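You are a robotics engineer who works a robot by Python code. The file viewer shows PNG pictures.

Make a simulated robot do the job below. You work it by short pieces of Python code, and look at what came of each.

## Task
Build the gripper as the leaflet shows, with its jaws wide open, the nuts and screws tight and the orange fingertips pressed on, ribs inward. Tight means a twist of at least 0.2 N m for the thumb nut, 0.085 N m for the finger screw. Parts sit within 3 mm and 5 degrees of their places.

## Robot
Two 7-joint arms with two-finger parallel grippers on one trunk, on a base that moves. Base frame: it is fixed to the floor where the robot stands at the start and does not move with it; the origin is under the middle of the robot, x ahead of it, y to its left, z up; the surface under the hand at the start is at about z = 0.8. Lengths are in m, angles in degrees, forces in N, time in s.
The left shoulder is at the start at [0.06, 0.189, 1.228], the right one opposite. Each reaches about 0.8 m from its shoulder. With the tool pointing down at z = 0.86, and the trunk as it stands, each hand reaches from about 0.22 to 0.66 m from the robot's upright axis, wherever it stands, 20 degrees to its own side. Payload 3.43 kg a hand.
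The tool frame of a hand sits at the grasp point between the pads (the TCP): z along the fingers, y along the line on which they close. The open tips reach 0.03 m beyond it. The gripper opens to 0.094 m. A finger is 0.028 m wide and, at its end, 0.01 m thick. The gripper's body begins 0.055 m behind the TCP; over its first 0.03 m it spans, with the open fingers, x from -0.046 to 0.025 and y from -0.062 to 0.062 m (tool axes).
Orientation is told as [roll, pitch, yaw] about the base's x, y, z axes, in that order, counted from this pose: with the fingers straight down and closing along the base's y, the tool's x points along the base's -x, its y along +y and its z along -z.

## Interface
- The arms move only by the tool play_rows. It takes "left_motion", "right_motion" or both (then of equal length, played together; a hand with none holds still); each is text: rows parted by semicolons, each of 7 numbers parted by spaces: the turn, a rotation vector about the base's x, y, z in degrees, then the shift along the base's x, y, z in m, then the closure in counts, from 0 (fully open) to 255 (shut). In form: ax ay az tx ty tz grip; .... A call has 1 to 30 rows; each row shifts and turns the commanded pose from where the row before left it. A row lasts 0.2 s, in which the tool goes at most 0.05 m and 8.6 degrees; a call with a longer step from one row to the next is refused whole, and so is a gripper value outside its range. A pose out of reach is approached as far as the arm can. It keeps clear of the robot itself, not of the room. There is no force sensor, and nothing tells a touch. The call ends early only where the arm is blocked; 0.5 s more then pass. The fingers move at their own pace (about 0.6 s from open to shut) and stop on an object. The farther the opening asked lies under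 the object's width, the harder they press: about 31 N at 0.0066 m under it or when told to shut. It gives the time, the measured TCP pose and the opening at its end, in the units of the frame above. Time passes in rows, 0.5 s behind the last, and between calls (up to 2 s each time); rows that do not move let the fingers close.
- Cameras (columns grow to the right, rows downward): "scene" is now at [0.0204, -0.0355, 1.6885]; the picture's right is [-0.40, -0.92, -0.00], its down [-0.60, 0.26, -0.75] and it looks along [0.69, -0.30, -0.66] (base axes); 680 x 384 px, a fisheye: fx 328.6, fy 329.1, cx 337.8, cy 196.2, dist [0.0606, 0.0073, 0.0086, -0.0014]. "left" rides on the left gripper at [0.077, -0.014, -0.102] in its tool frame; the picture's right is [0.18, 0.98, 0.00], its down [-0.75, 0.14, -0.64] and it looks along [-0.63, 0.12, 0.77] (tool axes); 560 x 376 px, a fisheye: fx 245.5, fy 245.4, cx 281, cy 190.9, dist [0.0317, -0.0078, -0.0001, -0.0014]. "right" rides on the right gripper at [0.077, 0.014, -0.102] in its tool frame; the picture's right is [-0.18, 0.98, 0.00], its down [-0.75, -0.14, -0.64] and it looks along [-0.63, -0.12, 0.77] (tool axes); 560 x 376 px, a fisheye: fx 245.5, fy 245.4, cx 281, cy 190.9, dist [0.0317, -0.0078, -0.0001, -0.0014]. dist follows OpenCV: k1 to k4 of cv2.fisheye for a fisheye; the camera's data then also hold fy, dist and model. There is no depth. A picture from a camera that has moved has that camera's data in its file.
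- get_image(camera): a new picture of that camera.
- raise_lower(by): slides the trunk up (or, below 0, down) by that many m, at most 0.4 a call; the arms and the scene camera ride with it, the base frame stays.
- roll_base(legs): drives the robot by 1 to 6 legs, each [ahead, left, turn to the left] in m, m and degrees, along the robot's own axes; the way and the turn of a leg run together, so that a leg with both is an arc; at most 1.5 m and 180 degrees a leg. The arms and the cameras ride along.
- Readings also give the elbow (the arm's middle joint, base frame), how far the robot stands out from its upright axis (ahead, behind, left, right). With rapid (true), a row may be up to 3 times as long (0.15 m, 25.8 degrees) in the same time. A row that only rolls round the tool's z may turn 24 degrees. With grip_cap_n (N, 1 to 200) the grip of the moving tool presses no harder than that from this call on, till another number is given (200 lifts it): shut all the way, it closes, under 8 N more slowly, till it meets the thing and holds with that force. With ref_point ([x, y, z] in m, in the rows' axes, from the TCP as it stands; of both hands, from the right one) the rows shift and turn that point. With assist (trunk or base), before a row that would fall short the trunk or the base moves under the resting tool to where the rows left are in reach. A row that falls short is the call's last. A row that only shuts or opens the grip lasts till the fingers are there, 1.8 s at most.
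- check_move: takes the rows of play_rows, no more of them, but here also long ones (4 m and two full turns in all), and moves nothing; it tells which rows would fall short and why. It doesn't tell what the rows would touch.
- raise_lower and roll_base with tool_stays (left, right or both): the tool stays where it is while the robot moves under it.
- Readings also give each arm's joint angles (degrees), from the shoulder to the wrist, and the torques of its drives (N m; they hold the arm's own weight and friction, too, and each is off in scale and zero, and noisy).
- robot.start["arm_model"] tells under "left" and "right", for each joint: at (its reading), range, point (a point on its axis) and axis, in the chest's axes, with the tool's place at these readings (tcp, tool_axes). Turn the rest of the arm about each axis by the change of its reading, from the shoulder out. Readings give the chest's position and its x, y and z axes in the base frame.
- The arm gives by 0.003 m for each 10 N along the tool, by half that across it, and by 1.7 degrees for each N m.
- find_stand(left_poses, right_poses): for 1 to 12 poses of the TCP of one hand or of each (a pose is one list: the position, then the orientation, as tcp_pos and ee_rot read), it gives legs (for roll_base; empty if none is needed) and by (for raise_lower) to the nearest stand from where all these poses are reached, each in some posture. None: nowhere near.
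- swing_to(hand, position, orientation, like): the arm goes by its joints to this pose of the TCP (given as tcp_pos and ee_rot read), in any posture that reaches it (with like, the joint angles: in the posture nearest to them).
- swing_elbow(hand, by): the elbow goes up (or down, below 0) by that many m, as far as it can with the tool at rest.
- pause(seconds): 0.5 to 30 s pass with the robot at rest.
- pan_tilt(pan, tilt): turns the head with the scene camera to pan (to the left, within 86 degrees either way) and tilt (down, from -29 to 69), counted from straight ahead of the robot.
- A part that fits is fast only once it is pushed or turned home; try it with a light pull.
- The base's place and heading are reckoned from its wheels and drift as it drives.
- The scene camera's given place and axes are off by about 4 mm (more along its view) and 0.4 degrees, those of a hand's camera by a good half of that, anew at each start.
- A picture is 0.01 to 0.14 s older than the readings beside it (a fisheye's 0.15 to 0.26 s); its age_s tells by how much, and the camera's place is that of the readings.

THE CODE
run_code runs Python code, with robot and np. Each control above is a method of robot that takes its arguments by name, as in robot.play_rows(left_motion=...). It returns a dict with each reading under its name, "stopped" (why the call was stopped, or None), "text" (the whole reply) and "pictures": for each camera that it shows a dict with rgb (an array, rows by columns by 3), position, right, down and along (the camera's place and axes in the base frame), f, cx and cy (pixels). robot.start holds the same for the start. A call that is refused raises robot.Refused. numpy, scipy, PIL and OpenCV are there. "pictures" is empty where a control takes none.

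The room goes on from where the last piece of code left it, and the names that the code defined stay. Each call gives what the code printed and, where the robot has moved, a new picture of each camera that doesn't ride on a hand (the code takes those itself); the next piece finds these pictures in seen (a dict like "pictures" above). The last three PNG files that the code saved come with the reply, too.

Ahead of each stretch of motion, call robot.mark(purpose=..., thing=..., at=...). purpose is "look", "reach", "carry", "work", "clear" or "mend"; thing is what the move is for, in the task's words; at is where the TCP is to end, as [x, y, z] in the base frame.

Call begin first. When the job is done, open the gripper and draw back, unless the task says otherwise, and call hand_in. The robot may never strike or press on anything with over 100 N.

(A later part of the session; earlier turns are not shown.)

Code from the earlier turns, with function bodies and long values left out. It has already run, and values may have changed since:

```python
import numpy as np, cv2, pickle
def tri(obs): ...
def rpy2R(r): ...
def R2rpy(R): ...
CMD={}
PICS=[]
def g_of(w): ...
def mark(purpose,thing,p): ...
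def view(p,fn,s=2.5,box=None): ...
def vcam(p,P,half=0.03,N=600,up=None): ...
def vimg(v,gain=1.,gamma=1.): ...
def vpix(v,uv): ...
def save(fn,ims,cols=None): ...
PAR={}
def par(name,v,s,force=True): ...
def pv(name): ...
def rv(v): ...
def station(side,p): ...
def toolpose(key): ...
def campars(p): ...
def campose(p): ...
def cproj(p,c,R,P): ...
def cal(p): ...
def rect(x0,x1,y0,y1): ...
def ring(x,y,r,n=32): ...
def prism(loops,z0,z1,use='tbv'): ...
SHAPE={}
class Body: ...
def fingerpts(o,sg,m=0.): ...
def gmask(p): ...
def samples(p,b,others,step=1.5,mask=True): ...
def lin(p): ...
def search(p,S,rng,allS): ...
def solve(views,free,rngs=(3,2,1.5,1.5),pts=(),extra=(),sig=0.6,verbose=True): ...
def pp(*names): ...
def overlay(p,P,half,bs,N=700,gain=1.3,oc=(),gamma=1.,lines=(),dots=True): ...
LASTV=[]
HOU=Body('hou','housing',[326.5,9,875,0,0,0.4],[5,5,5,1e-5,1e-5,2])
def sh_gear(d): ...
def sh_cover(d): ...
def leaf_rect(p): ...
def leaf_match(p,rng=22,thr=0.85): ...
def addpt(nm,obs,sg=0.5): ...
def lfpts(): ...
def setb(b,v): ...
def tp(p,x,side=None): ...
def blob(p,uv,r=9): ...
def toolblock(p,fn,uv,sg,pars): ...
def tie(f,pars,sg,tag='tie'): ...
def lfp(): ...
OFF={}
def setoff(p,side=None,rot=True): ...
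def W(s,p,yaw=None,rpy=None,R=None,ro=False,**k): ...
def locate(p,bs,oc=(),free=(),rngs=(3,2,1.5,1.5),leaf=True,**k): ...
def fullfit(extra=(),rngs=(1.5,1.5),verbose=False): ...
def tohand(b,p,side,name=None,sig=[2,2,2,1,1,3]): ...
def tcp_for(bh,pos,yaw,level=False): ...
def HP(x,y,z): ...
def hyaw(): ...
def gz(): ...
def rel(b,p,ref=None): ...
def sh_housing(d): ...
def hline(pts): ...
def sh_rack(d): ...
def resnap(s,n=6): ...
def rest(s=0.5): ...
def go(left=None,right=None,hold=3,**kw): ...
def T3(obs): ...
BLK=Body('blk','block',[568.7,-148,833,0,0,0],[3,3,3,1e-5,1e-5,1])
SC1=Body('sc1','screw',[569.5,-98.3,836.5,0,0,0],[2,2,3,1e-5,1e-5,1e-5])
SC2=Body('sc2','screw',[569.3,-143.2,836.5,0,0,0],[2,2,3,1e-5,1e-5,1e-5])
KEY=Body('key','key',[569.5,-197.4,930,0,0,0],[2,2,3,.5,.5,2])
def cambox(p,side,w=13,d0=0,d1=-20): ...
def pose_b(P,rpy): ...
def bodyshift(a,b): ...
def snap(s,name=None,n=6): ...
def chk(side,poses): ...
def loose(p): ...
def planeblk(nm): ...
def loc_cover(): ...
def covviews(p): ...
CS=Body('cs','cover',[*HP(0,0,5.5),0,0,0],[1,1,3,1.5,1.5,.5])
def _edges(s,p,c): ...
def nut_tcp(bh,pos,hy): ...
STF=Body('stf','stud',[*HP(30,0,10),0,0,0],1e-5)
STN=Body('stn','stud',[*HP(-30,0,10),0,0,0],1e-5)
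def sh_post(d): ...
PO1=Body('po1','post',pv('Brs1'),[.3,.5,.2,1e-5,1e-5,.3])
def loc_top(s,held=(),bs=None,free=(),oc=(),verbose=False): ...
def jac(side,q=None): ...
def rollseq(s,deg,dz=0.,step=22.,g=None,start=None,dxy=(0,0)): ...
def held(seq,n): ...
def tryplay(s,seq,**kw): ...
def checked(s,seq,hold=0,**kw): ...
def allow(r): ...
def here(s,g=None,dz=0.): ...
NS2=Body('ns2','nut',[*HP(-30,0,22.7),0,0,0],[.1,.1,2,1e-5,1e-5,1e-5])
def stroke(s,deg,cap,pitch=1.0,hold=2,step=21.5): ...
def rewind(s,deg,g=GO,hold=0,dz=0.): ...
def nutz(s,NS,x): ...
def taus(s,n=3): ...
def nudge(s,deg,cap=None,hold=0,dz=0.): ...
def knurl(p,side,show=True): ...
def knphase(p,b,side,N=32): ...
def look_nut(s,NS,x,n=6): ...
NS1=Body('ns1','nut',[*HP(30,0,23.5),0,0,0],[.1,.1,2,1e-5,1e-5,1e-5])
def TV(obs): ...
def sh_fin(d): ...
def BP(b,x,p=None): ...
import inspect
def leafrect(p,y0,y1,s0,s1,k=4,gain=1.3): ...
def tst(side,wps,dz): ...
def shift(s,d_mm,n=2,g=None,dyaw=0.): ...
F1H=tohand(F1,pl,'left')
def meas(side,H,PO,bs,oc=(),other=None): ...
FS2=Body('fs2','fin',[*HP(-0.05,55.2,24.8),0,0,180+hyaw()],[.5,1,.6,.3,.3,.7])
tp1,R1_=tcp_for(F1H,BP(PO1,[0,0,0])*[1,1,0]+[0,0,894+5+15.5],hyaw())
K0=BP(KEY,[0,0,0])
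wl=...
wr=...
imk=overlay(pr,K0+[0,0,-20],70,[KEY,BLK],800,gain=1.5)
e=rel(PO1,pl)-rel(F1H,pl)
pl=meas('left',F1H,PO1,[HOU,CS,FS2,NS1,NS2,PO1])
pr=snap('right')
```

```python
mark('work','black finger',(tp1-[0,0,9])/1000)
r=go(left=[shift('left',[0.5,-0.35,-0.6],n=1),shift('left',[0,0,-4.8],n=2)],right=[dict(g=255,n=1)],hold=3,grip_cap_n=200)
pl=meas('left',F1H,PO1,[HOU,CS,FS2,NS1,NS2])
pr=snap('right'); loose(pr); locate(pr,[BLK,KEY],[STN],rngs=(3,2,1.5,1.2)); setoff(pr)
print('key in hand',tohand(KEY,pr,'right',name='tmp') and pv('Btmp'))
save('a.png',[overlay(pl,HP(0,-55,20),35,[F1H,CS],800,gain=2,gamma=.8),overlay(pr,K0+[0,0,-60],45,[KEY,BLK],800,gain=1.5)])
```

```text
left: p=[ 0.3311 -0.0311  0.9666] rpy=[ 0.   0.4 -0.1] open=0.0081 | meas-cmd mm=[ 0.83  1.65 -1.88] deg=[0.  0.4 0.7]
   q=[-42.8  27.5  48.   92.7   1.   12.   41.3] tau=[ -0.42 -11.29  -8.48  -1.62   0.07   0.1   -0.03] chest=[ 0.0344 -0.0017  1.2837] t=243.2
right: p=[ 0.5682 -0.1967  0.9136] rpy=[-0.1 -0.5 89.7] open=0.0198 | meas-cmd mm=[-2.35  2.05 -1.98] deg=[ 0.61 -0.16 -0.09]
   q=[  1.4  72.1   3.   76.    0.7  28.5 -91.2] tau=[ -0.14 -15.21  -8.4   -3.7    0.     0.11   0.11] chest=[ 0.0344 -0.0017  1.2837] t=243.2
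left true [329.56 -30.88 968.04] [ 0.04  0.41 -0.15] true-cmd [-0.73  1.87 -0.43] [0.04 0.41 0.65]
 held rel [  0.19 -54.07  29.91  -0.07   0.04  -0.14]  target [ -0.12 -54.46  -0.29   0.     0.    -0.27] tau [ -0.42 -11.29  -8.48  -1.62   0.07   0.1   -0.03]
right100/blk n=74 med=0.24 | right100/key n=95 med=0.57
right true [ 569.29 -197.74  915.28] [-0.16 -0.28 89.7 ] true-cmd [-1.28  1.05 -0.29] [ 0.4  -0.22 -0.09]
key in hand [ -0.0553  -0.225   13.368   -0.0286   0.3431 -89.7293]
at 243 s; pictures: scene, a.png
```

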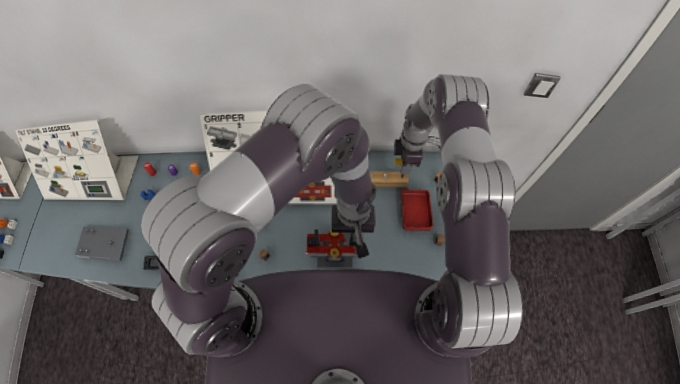

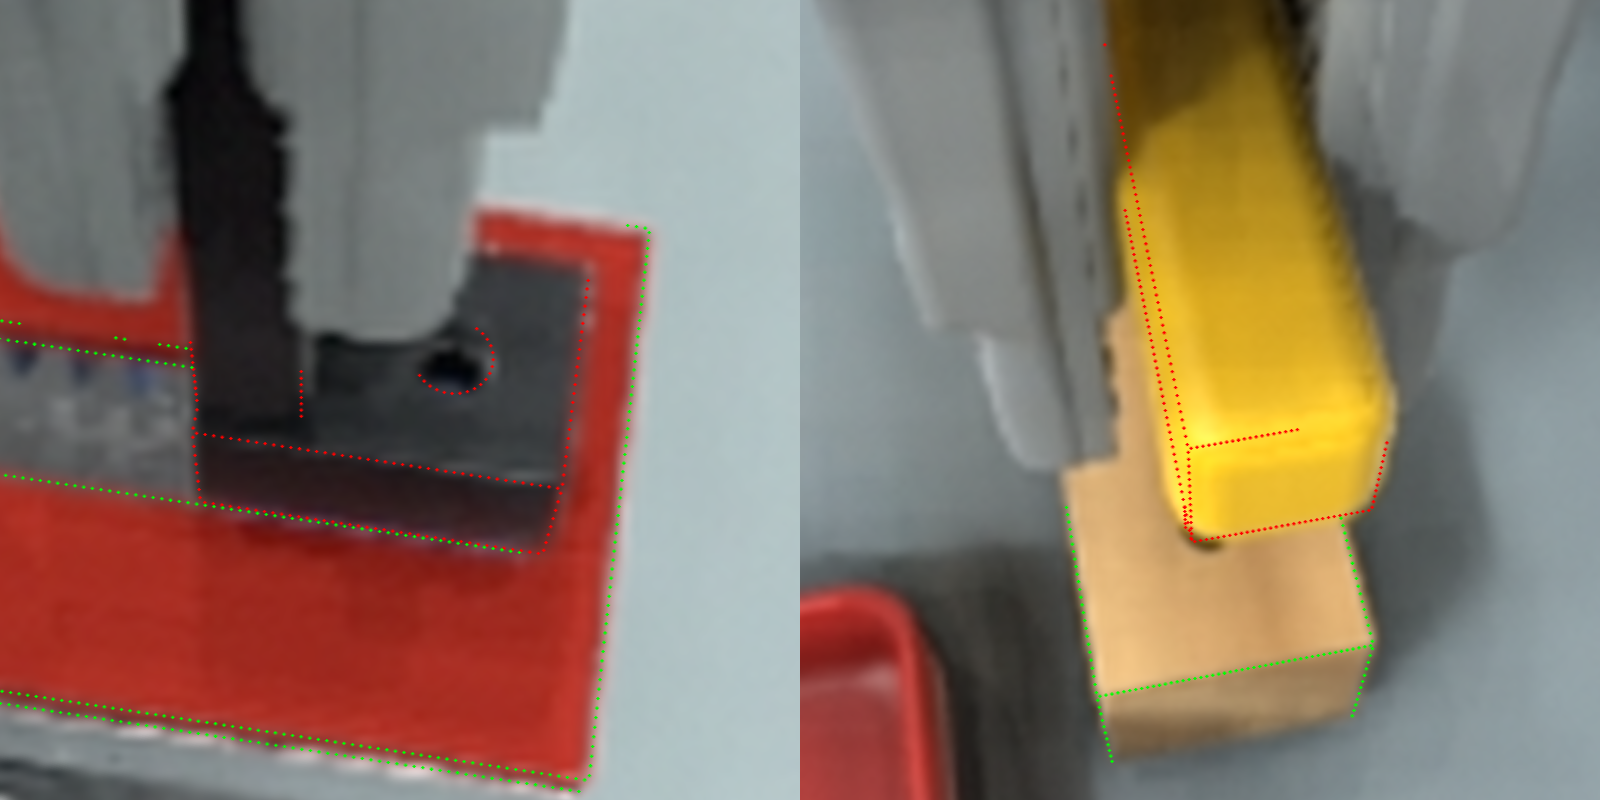

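```python
pKgrasp=pr
KH0=tohand(KEY,pr,'right')
mark('work','black finger',(tp1-[0,0,14])/1000)
r=go(left=[shift('left',[0,0,-8.0],n=3)],right=[shift('right',[0,0,42],n=4)],hold=3)
pl=meas('left',F1H,PO1,[HOU,CS,FS2,NS1,NS2])
pr=snap('right'); loose(pr); locate(pr,[BLK],[STN,KH0],rngs=(3,2,1.5,1.2)); setoff(pr)
save('a.png',[overlay(pl,HP(0,-55,20),35,[F1H,CS],800,gain=2,gamma=.8),overlay(pr,BP(KH0,[0,0,0]) if False else K0+[0,0,42-110],30,[BLK],800,gain=1.5)]); view(pr,'b.png')
```

```text
left: p=[ 0.3312 -0.0315  0.9602] rpy=[ 0.2  0.3 -0.1] open=0.0081 | meas-cmd mm=[ 0.87  1.23 -0.28] deg=[0.2 0.3 0.7]
   q=[-42.8  28.8  48.2  91.9   0.6  11.3  41.7] tau=[ -0.8  -10.34  -7.65  -1.66   0.07  -0.04   0.02] chest=[ 0.0343 -0.0015  1.2837] t=244.7
right: p=[ 0.5696 -0.1968  0.9563] rpy=[-0.2 -0.3 89.6] open=0.0198 | meas-cmd mm=[-0.99  1.98 -1.28] deg=[ 0.41 -0.26 -0.19]
   q=[  1.4  65.6   2.9  80.3   0.6  30.9 -91.2] tau=[ -0.18 -15.33  -8.45  -3.73   0.     0.01   0.12] chest=[ 0.0343 -0.0015  1.2837] t=244.7
left true [329.59 -30.59 960.73] [ 0.11  0.32 -0.09] true-cmd [-0.69  2.17  0.25] [0.12 0.32 0.71]
 held rel [  0.33 -53.7   22.57   0.    -0.05  -0.08]  target [ -0.12 -54.46  -0.29   0.     0.    -0.27] tau [ -0.8  -10.34  -7.65  -1.66   0.07  -0.04   0.02]
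right102/blk n=84 med=0.12
right true [ 569.47 -197.36  956.59] [-0.22 -0.28 89.85] true-cmd [-1.1   1.43 -0.99] [ 0.39 -0.28  0.06]
at 245 s; pictures: scene, a.png, b.png
```

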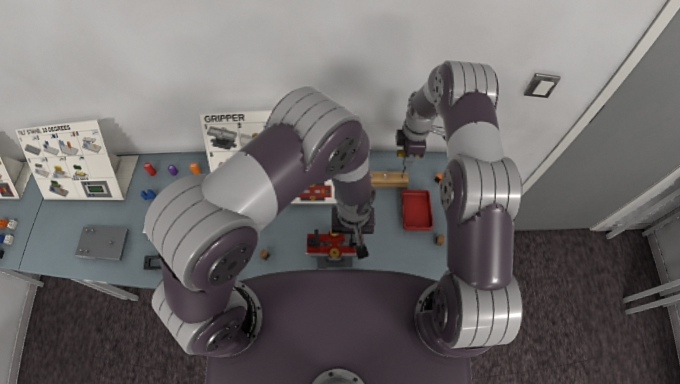

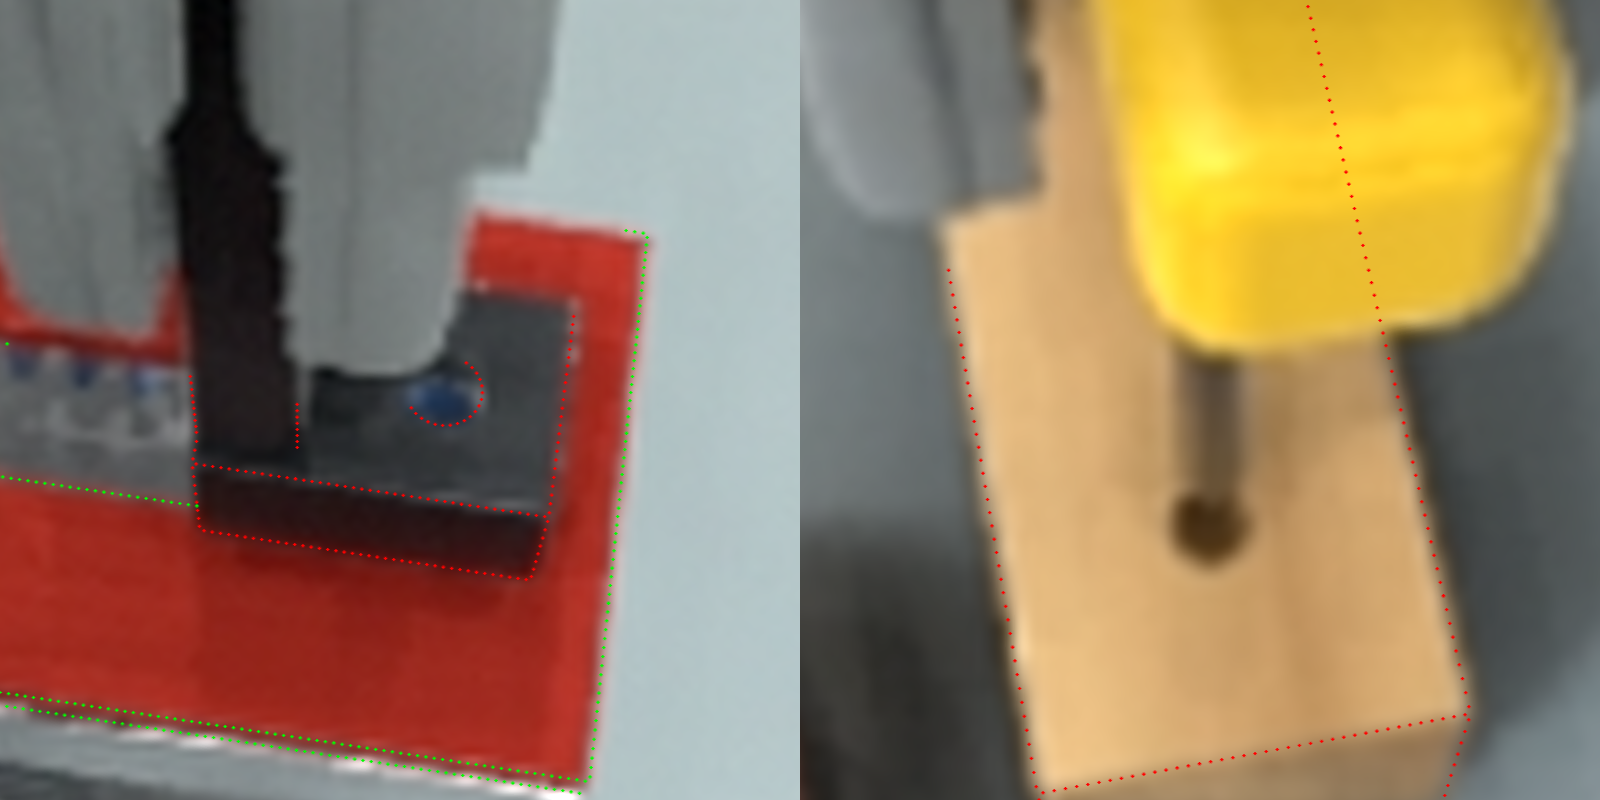

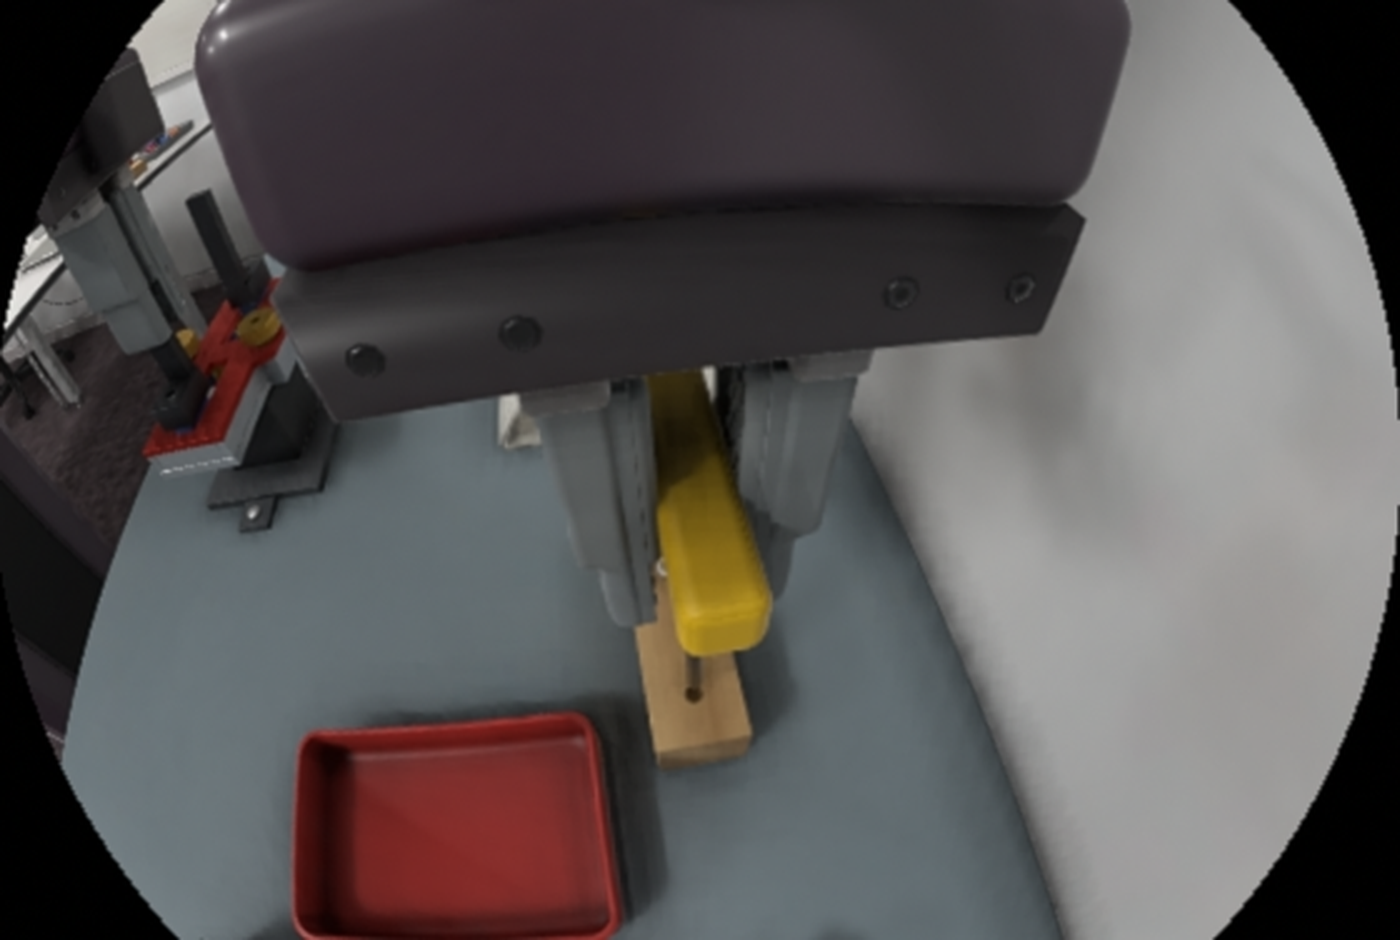

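```python
FS1=Body('fs1','fin',[*HP(0.2,-54,23.5),0,0,hyaw()],[.7,1,2,.3,.3,.7])
PAR['Bfs2']['s'][:]=[.7,1,2,.3,.3,.7]
locate(pr,[BLK,HOU,CS,STF],[STN,KH0,FS1,FS2,NS1,NS2],rngs=(3,2,1.5,1.2)); setoff(pr)
res=solve([(pl,[FS1,FS2],[HOU,CS,NS1,NS2]),(pr,[FS1,FS2],[HOU,CS,NS1,NS2])],['Bfs1','Bfs2'],rngs=(3,2,1.5,1.2))
print(rel(FS1,pl),PAR['Bfs1']['sd'],rel(FS2,pl),PAR['Bfs2']['sd'])
save('a.png',[overlay(pl,HP(0,-55,20),25,[FS1,CS],700,gain=2.5,gamma=.8),overlay(pl,HP(0,-55,20),25,[],700,gain=2.5,gamma=.8),overlay(pr,HP(0,-55,20),35,[FS1,CS,HOU],700,gain=2,gamma=.8),overlay(pr,HP(0,-55,20),35,[],700,gain=2,gamma=.8)],2)
save('b.png',[overlay(pl,HP(0,55,20),30,[FS2,CS],700,gain=2.5,gamma=.8),overlay(pl,HP(0,55,20),30,[],700,gain=2.5,gamma=.8),overlay(pr,HP(0,55,40),55,[FS2,CS,HOU],700,gain=2,gamma=.8),overlay(pr,HP(0,55,40),55,[],700,gain=2,gamma=.8)],2)
```

```text
right102/blk n=84 med=0.14 | right102/hou n=135 med=0.20 | right102/cs n=205 med=0.22
right true [ 569.5  -197.47  956.83] [-0.21 -0.31 89.69] true-cmd [-1.07  1.32 -0.75] [ 0.42 -0.27 -0.09]
left101/fs1 n=98 med=0.21 | left101/fs2 n=209 med=0.13 | right102/fs1 n=102 med=0.33 | right102/fs2 n=105 med=0.12
[ -0.5202 -53.7351  24.4341   0.0301  -0.0268   0.2466] [0.1226 0.0986 0.2586 0.2795 0.2715 0.4707] [   0.3631   54.9661   24.7436   -0.0271    0.0184 -179.9722] [0.1214 0.1294 0.156  0.1342 0.1474 0.4632]
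at 245 s; pictures: a.png, b.png
```

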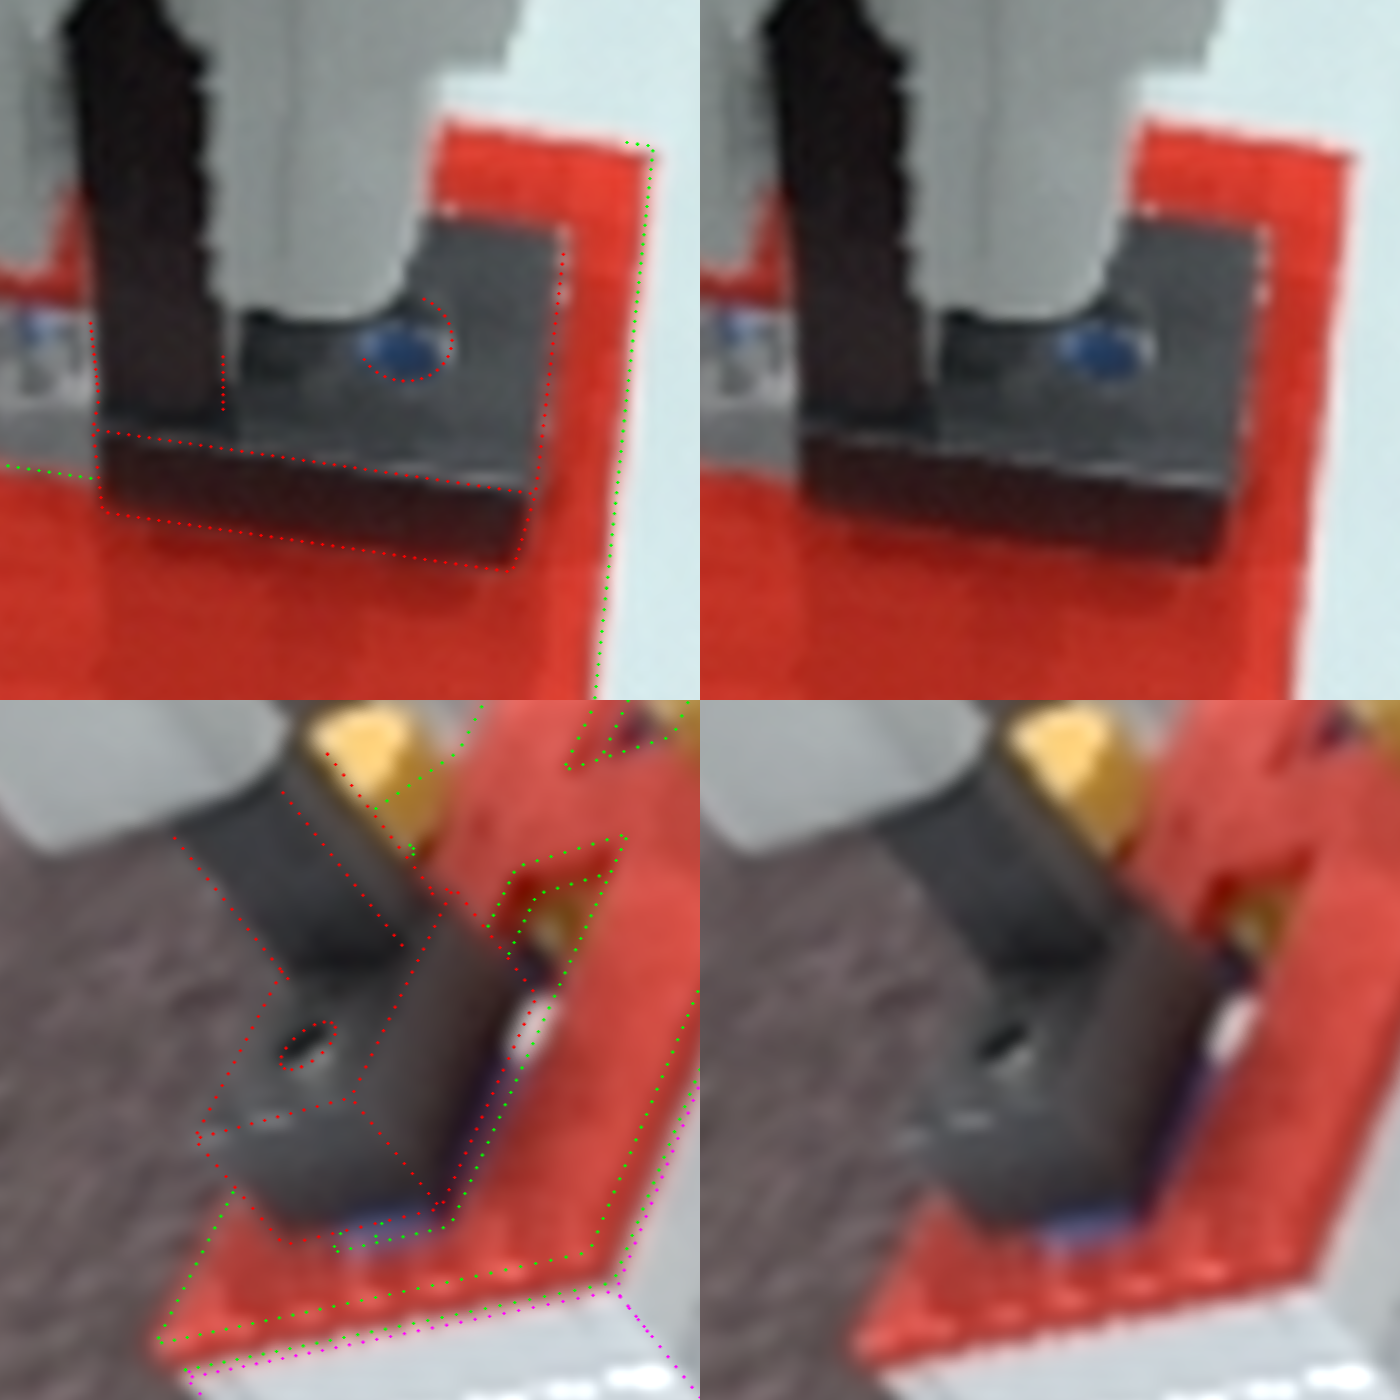

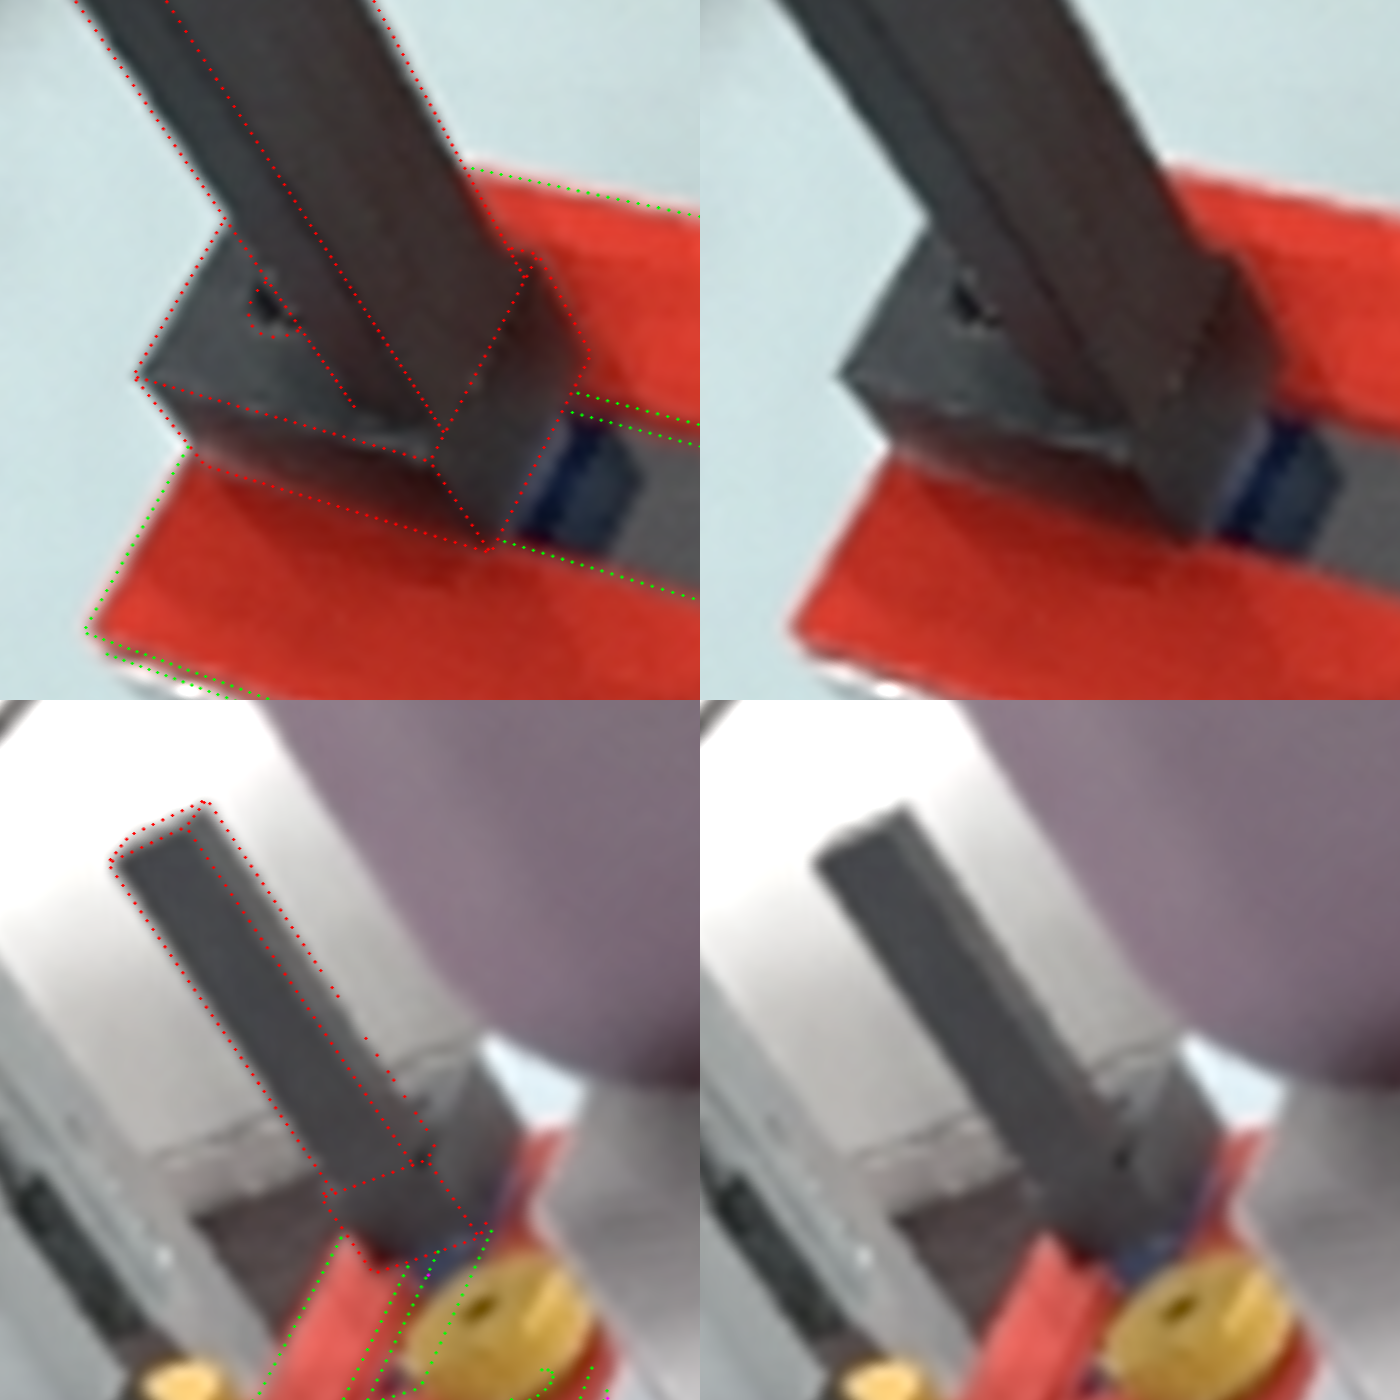

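```python
PN={p['name']:p for p in PICS}
LASTV.clear()
ims=[overlay(PN[n],(258,304,815),28,[],500,gain=1.6) for n in['left88','left96','left9','left12','left66','left43']]
save('a.png',ims,3)
ims=[overlay(PN[n],(572,-322,815),28,[],500,gain=1.3) for n in['right84','right85','right86','left96','right26','right28']]
save('b.png',ims,3)
VT=list(LASTV)
```

```text
at 245 s; pictures: a.png, b.png
```

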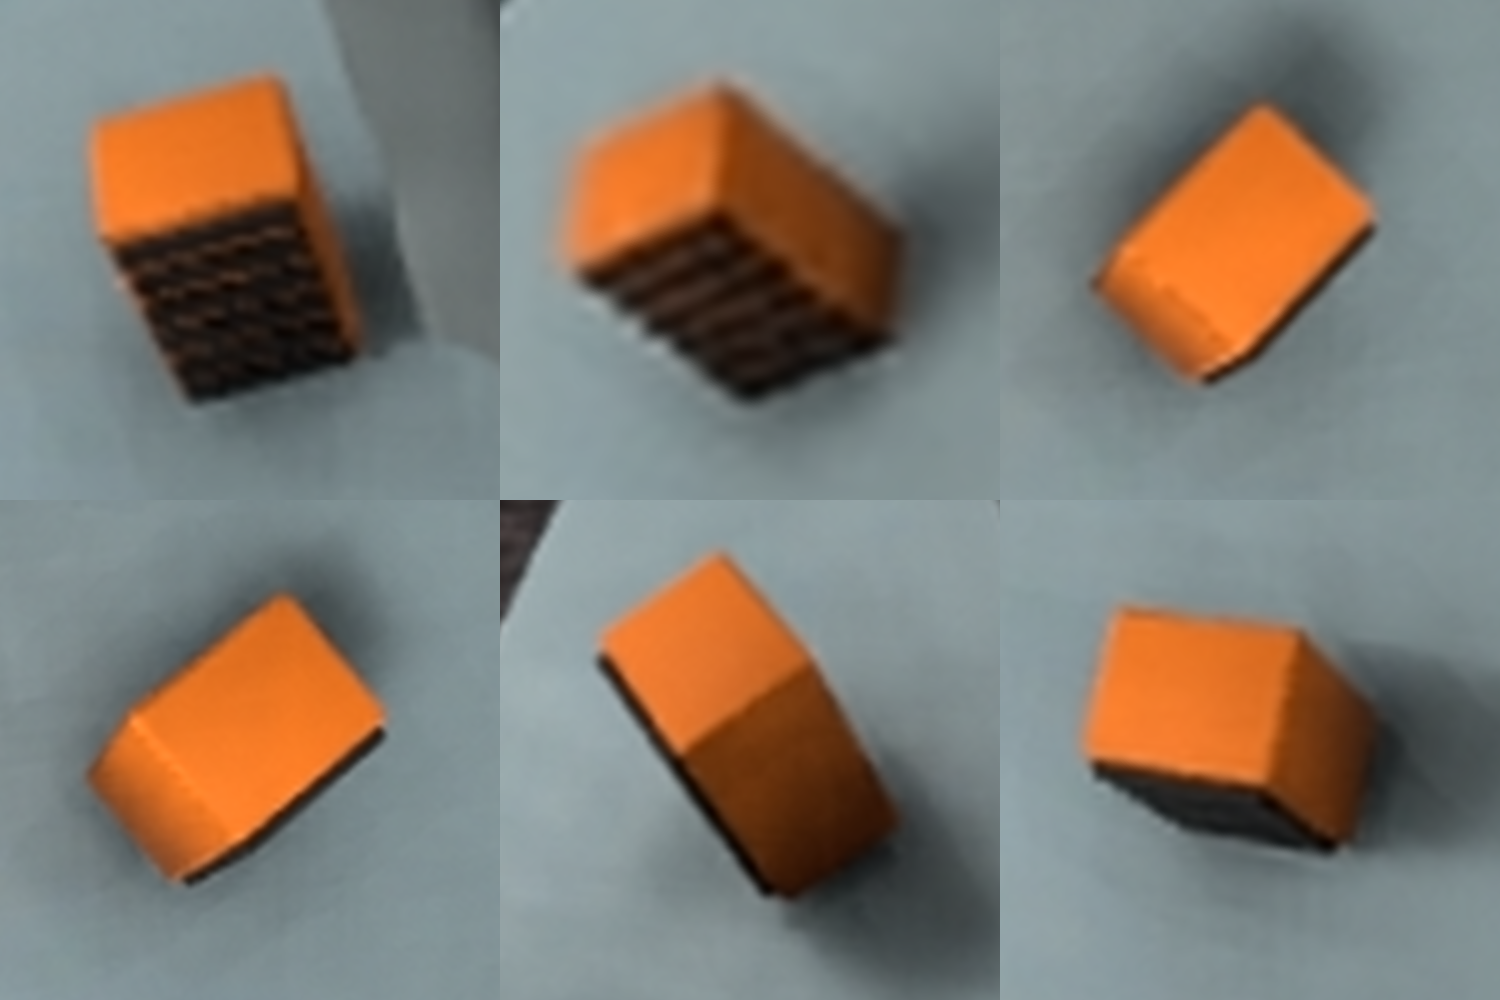

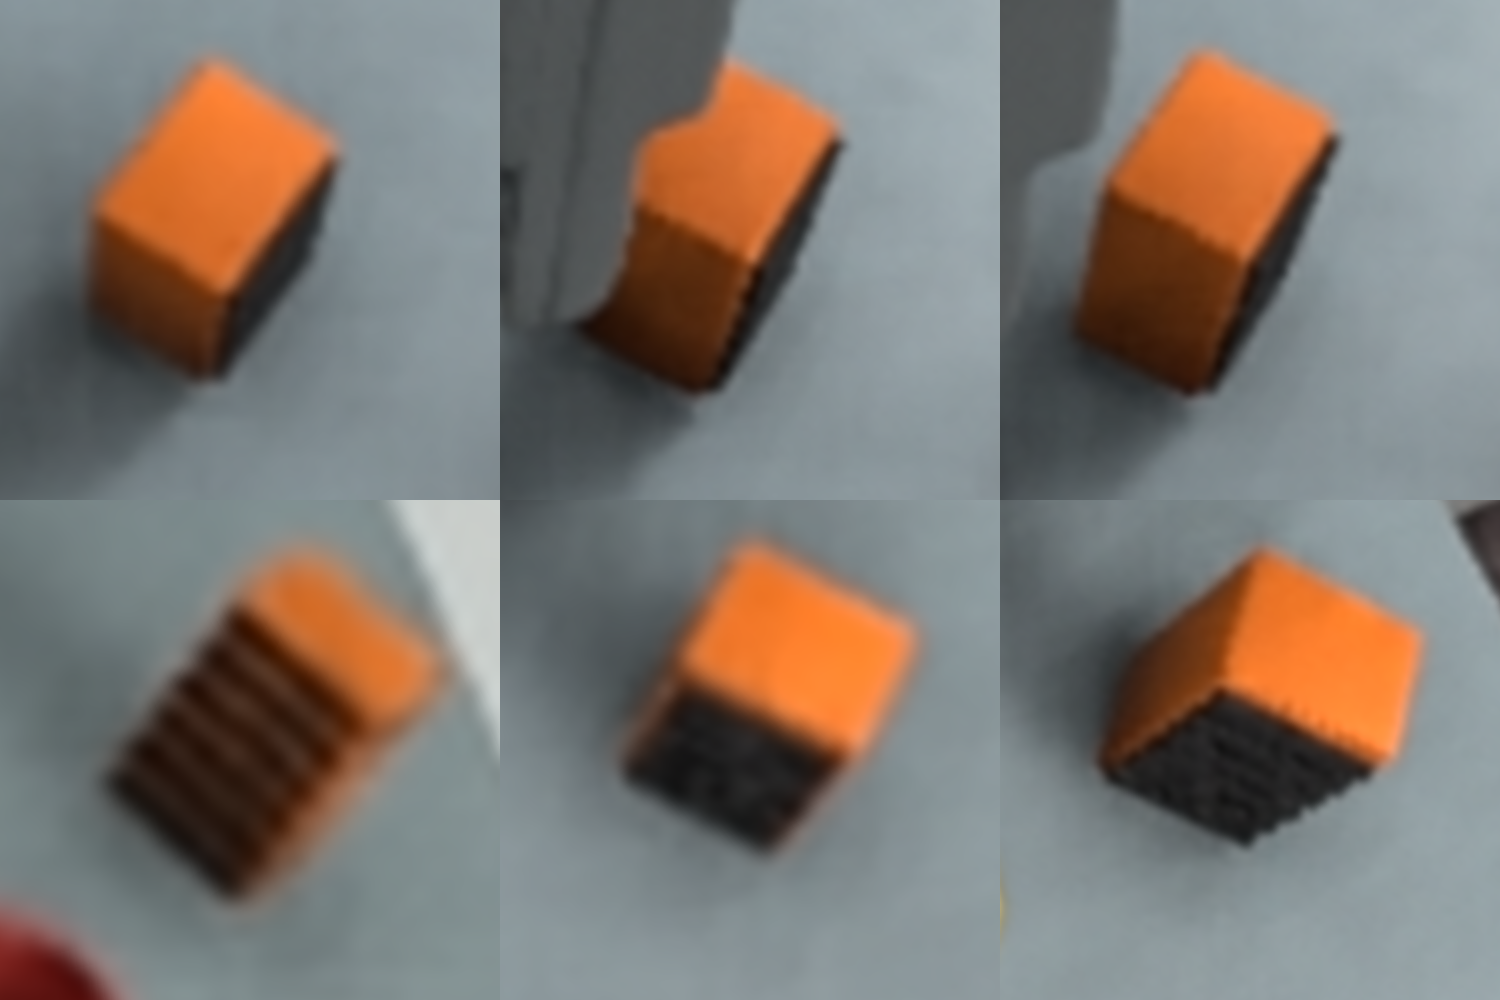

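```python
def TV5(obs):
    X,e=tri([(VT[k]['p'],vpix(VT[k],np.array(uv)%500)) for k,uv in obs]); return X*1000
c1=[TV5(o) for o in([(0,(92,127)),(5,(1120,607)),(4,(720,550))],[(0,(274,73)),(5,(1300,630)),(4,(810,662))],[(0,(298,186)),(5,(1268,783)),(4,(682,752))],[(0,(105,240)),(5,(1085,752)),(4,(600,640))])]
c2=[TV5(o) for o in([(8,(1108,185)),(11,(1263,547))],[(8,(1205,45)),(11,(1423,633))],[(8,(1337,120)),(11,(1392,765))],[(8,(1243,258)),(11,(1225,680))])]
for c in(c1,c2):
    c=np.array(c); yv=(c[2]+c[3]-c[0]-c[1])/2; xv=(c[0]+c[3]-c[1]-c[2])/2
    print(np.round(c,1),c.mean(0),np.linalg.norm(xv),np.linalg.norm(yv),np.degrees(np.arctan2(yv[1],yv[0]))-90,np.degrees(np.arctan2(xv[1],xv[0])))
```

```text
[[255.3 319.8 830.5]
 [270.9 305.7 830.8]
 [260.1 293.7 830.4]
 [244.4 307.6 830.1]] [257.6566 306.7186 830.4312] 21.008120245637187 16.268246535239378 -221.64688508388977 138.0868787971992
[[ 589.7 -325.2  830.8]
 [ 573.8 -338.7  831.4]
 [ 562.7 -326.9  830.1]
 [ 578.7 -314.2  828.7]] [ 576.2357 -326.2624  830.2587] 20.62824637882253 15.963700719143707 43.956777539787254 39.37815743782447
at 245 s; pictures: none, as the robot has not moved
```

```python
def sh_tip(d):
    hx,hy,h,rx,rt,r0,r1=d
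    return [prism(rect(-hx,hx,-hy,hy),-h,0,'tbv'),prism(rect(-rx,rx,hy,hy+rt),-h+r1,-r0,'tb')]
SHAPE['tip']=sh_tip; par('Dtip',[10.4,8.1,32,9.5,1.2,2,1.5],[.5,.5,.7,.7,.5,1.5,1.5],True)
T1=Body('t1','tip',[257.66,306.72,830.4,0,0,138.2],[1,1,.5,1e-5,1e-5,2]); T2=Body('t2','tip',[576.2,-326.3,830.4,0,0,41.7],[1,1,.5,1e-5,1e-5,3])
v1=['left88','left96','left9','left12','left66','left43','left90']; v2=['right84','right85','right86','right26','right28','right29']
vs=[(PN[n],[T1],[]) for n in v1]+[(PN[n],[T2],[]) for n in v2]
res=solve(vs,['Bt1','Bt2','Dtip'],rngs=(3,2,1.5,1.2))
print(pv('Bt1'),pv('Bt2'),pv('Dtip'),PAR['Dtip']['sd'])
save('a.png',[overlay(PN[n],BP(T1,[0,0,-15]),28,[T1],500,gain=1.6) for n in v1[:6]],3)
save('b.png',[overlay(PN[n],BP(T2,[0,0,-15]),28,[T2],500,gain=1.3) for n in v2[:6]],3)
```

```text
left88/t1 n=116 med=0.16 | left96/t1 n=100 med=0.21 | left9/t1 n=88 med=0.29 | left12/t1 n=129 med=0.26 | left66/t1 n=118 med=0.19 | left43/t1 n=177 med=0.23 | left90/t1 n=110 med=0.86 | right84/t2 n=147 med=0.25 | right85/t2 n=115 med=0.26 | right86/t2 n=165 med=0.85 | right26/t2 n=129 med=0.18 | right28/t2 n=197 med=0.20 | right29/t2 n=116 med=0.46
[257.5749 306.8008 830.8183   0.       0.     138.0672] [ 576.2461 -325.6186  830.8426    0.        0.       41.4589] [10.5539  8.3805 32.905   9.4999  0.0149  0.7591 -0.0548] [0.0326 0.0292 0.154  0.6988 0.0779 0.1937 0.1937]
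at 245 s; pictures: a.png, b.png
```

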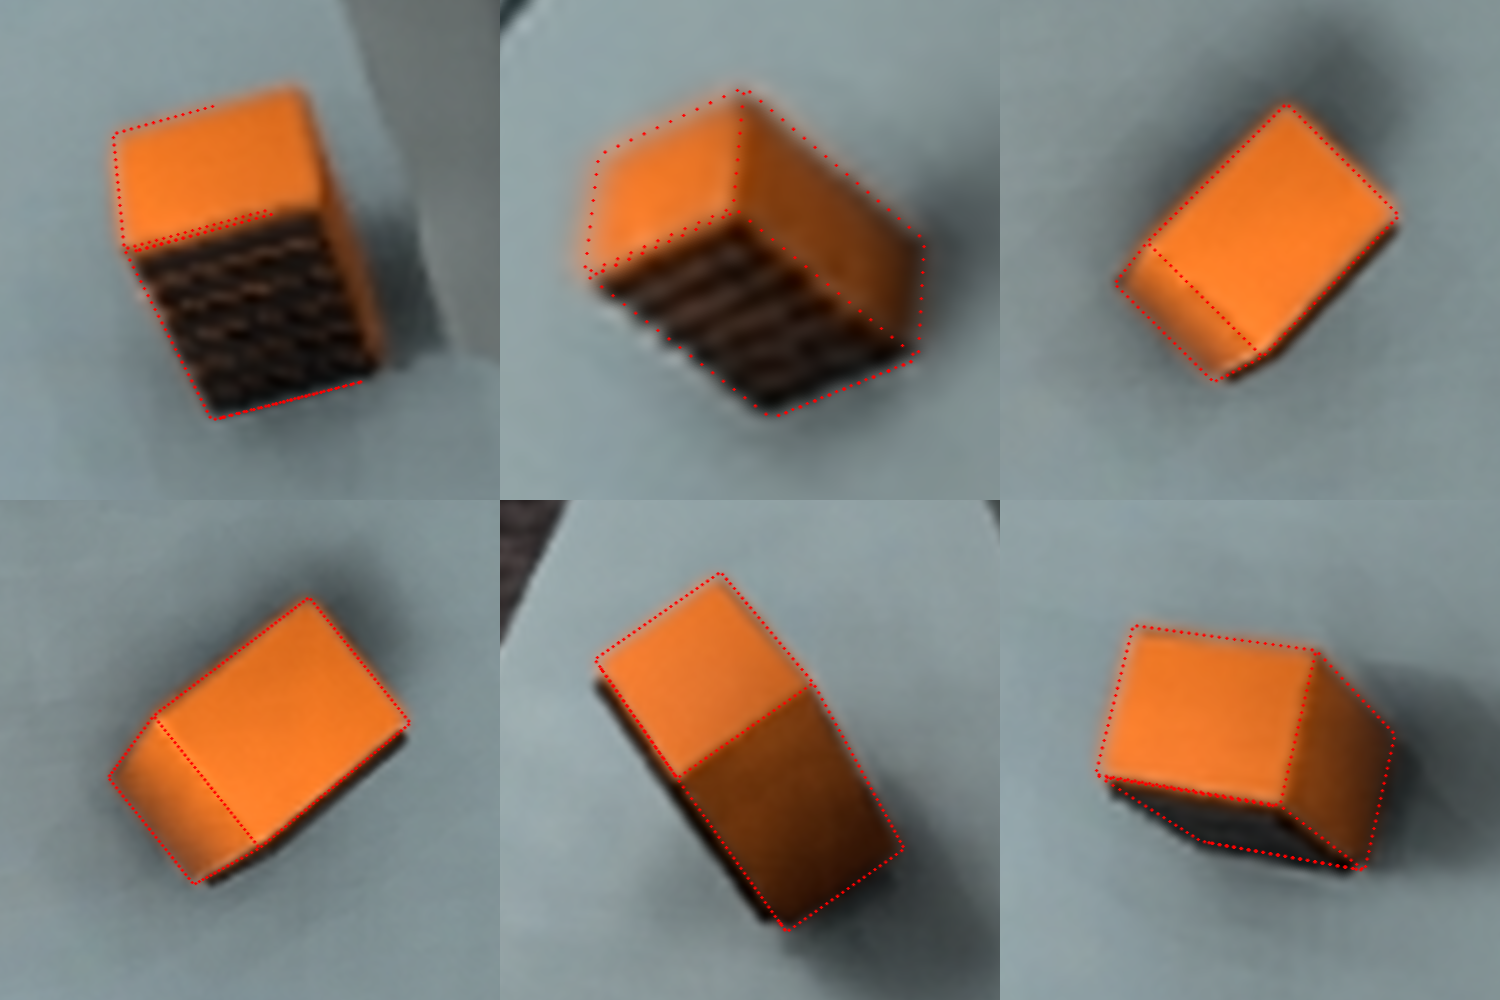

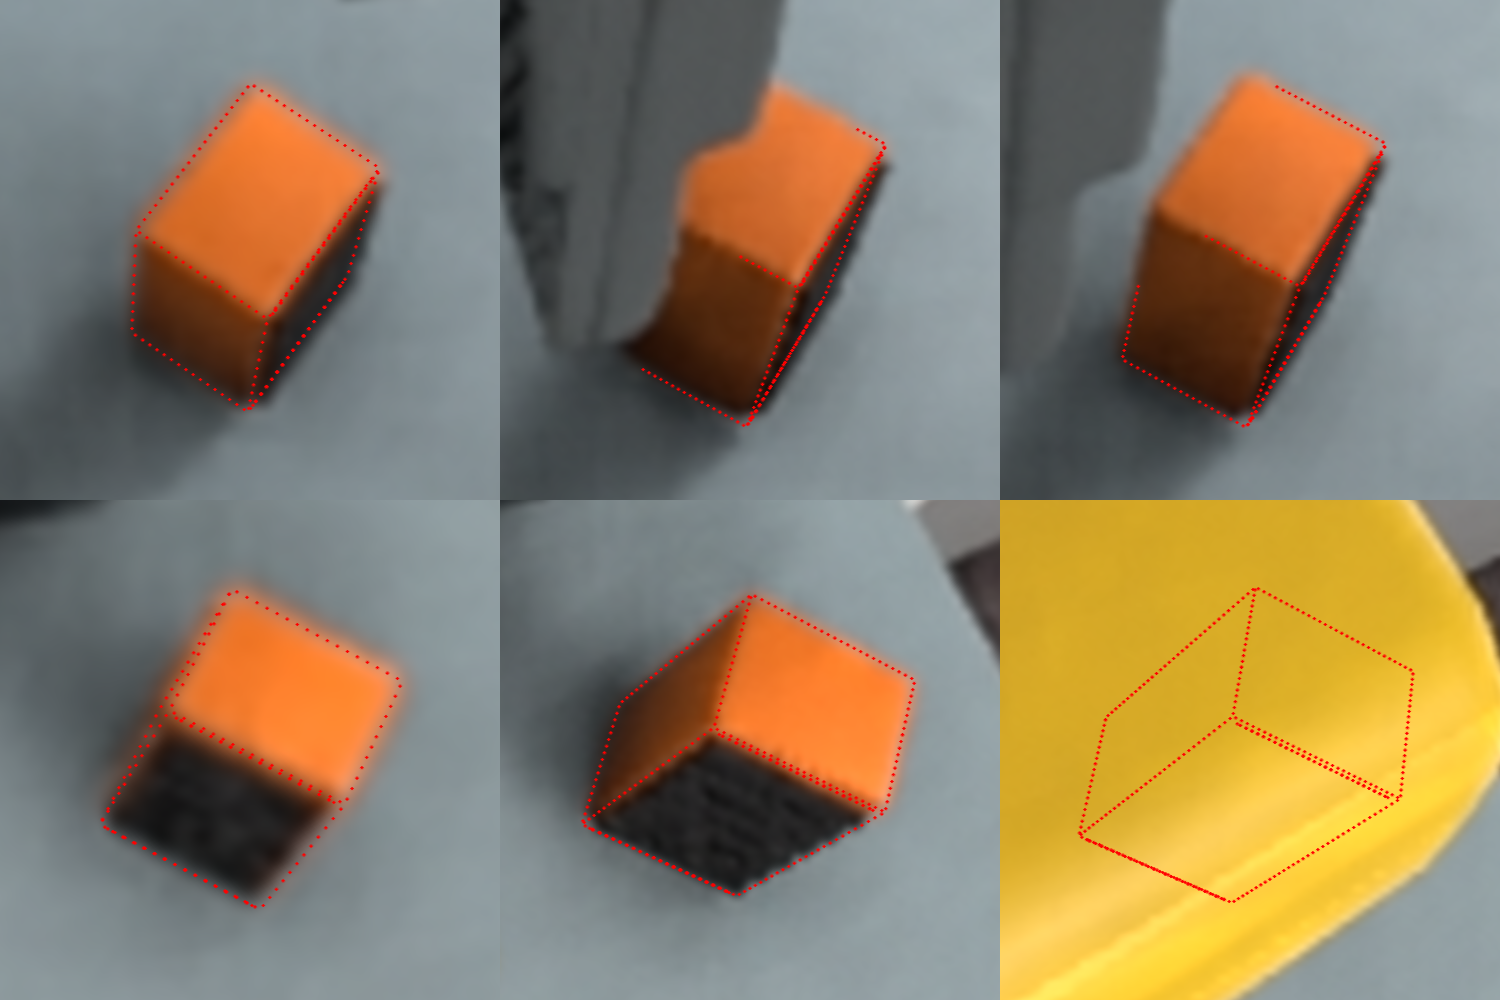

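```python
pv('Dtip')[:]=[10.5,8.3,32.4,9.6,1.3,1.5,1.0]; PAR['Dtip']['m'][:]=pv('Dtip')
def sh_tip(d):
    hx,hy,h,rx,rt,r0,r1=d
    return [prism(rect(-hx,hx,-hy,hy),-h,0,'tbv'),prism(rect(-rx,rx,hy,hy+rt),-h+r1,-r0,'')]
SHAPE['tip']=sh_tip
def camrel(p):
    c,R=campose(p); a,T=toolpose(station(p['cam'],p)); return T.T@(c-a),T.T@R
cL,RL=camrel(pl); cR_,RR_=camrel(pr); print(cL,cR_)
M=gmask(PN['left83'])
pts=np.array([HP(0,60,z) for z in(25,45)]+[HP(0,-59,z) for z in(25,45)])
out=[]
for x in range(240,341,10):
  for y in range(170,281,10):
    for z in(870,885,900,920):
      for yaw in range(-60,31,10):
        T=rpy2R([0,0,yaw]); c=np.array([x,y,z])+T@cL; R=T@RL
        uv=cproj(pl,c,R,pts)
        if (uv<4).any() or (uv[:,0]>555).any() or (uv[:,1]>371).any(): continue
        if M[uv[:,1].astype(int),uv[:,0].astype(int)].any() or np.hypot(*(uv-[281,191]).T).max()>262: continue
        d=pts[2]-c; az=np.degrees(np.arctan2(d[0],-d[1]))
        out.append((az,x,y,z,yaw,np.linalg.norm(pts[0]-c),np.linalg.norm(d),np.hypot(x-330,y-72)))
out=np.array(out); print(len(out))
o=out[(out[:,7]>165)]; o=o[np.argsort(-o[:,0])]; print(np.round(o[:25]))
```

```text
[  77.5092  -15.8143 -100.8912] [  76.8878   12.7384 -101.6305]
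300
[[ 32. 240. 230. 900. -10. 251. 338. 182.]
 [ 32. 240. 230. 920. -10. 259. 344. 182.]
 [ 31. 250. 220. 900. -10. 238. 325. 168.]
 [ 31. 250. 220. 920. -10. 247. 331. 168.]
 [ 31. 240. 240. 920. -10. 265. 352. 191.]
 [ 30. 250. 230. 920. -10. 253. 339. 177.]
 [ 30. 240. 250. 920. -10. 272. 360. 199.]
 [ 29. 250. 240. 920. -10. 259. 347. 186.]
 [ 29. 240. 260. 920. -10. 278. 369. 208.]
 [ 28. 260. 230. 920. -10. 247. 335. 173.]
 [ 28. 250. 250. 920. -10. 266. 356. 195.]
 [ 28. 260. 240. 920. -10. 253. 343. 182.]
 [ 27. 270. 230. 920. -10. 241. 330. 169.]
 [ 26. 240. 280. 920. -20. 301. 397. 227.]
 [ 26. 240. 280. 900. -20. 294. 391. 227.]
 [ 26. 250. 260. 900. -20. 274. 369. 204.]
 [ 26. 250. 260. 920. -20. 282. 375. 204.]
 [ 26. 250. 270. 900. -20. 281. 378. 214.]
 [ 26. 250. 270. 920. -20. 289. 384. 214.]
 [ 26. 260. 250. 900. -20. 261. 357. 191.]
 [ 26. 260. 250. 920. -20. 269. 363. 191.]
 [ 26. 260. 250. 885. -20. 255. 353. 191.]
 [ 25. 250. 280. 900. -20. 288. 387. 223.]
 [ 25. 250. 280. 920. -20. 296. 392. 223.]
 [ 25. 260. 260. 900. -20. 268. 365. 201.]]
at 245 s; pictures: none, as the robot has not moved
```

```python
a,T=toolpose(station('right',pr)); print(a,R2rpy(T))
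def toolP(p,x,s='right'):
    a,T=toolpose(station(s,p)); return a+T@np.array(x,float)
lines=[[toolP(pr,[0,0,z]) for z in(60,150)]]+[[toolP(pr,[0,y,z]) for y in(-4,4)] for z in(100,110,120)]
im=overlay(pr,toolP(pr,[0,0,112]),14,[],800,gain=1.6,lines=lines); im2=overlay(pr,toolP(pr,[0,0,112]),14,[],800,gain=1.6)
save('a.png',[im,im2]); vK=LASTV[-1]
ps=snap('scene'); save('b.png',[vimg(vcam(cal(ps),toolP(pr,[0,0,70])/1000,0.09,700),1.3)])
```

```text
[ 569.4997 -197.4687  956.826 ] [-0.2101 -0.3051 89.6947]
at 245 s; pictures: a.png, b.png
```

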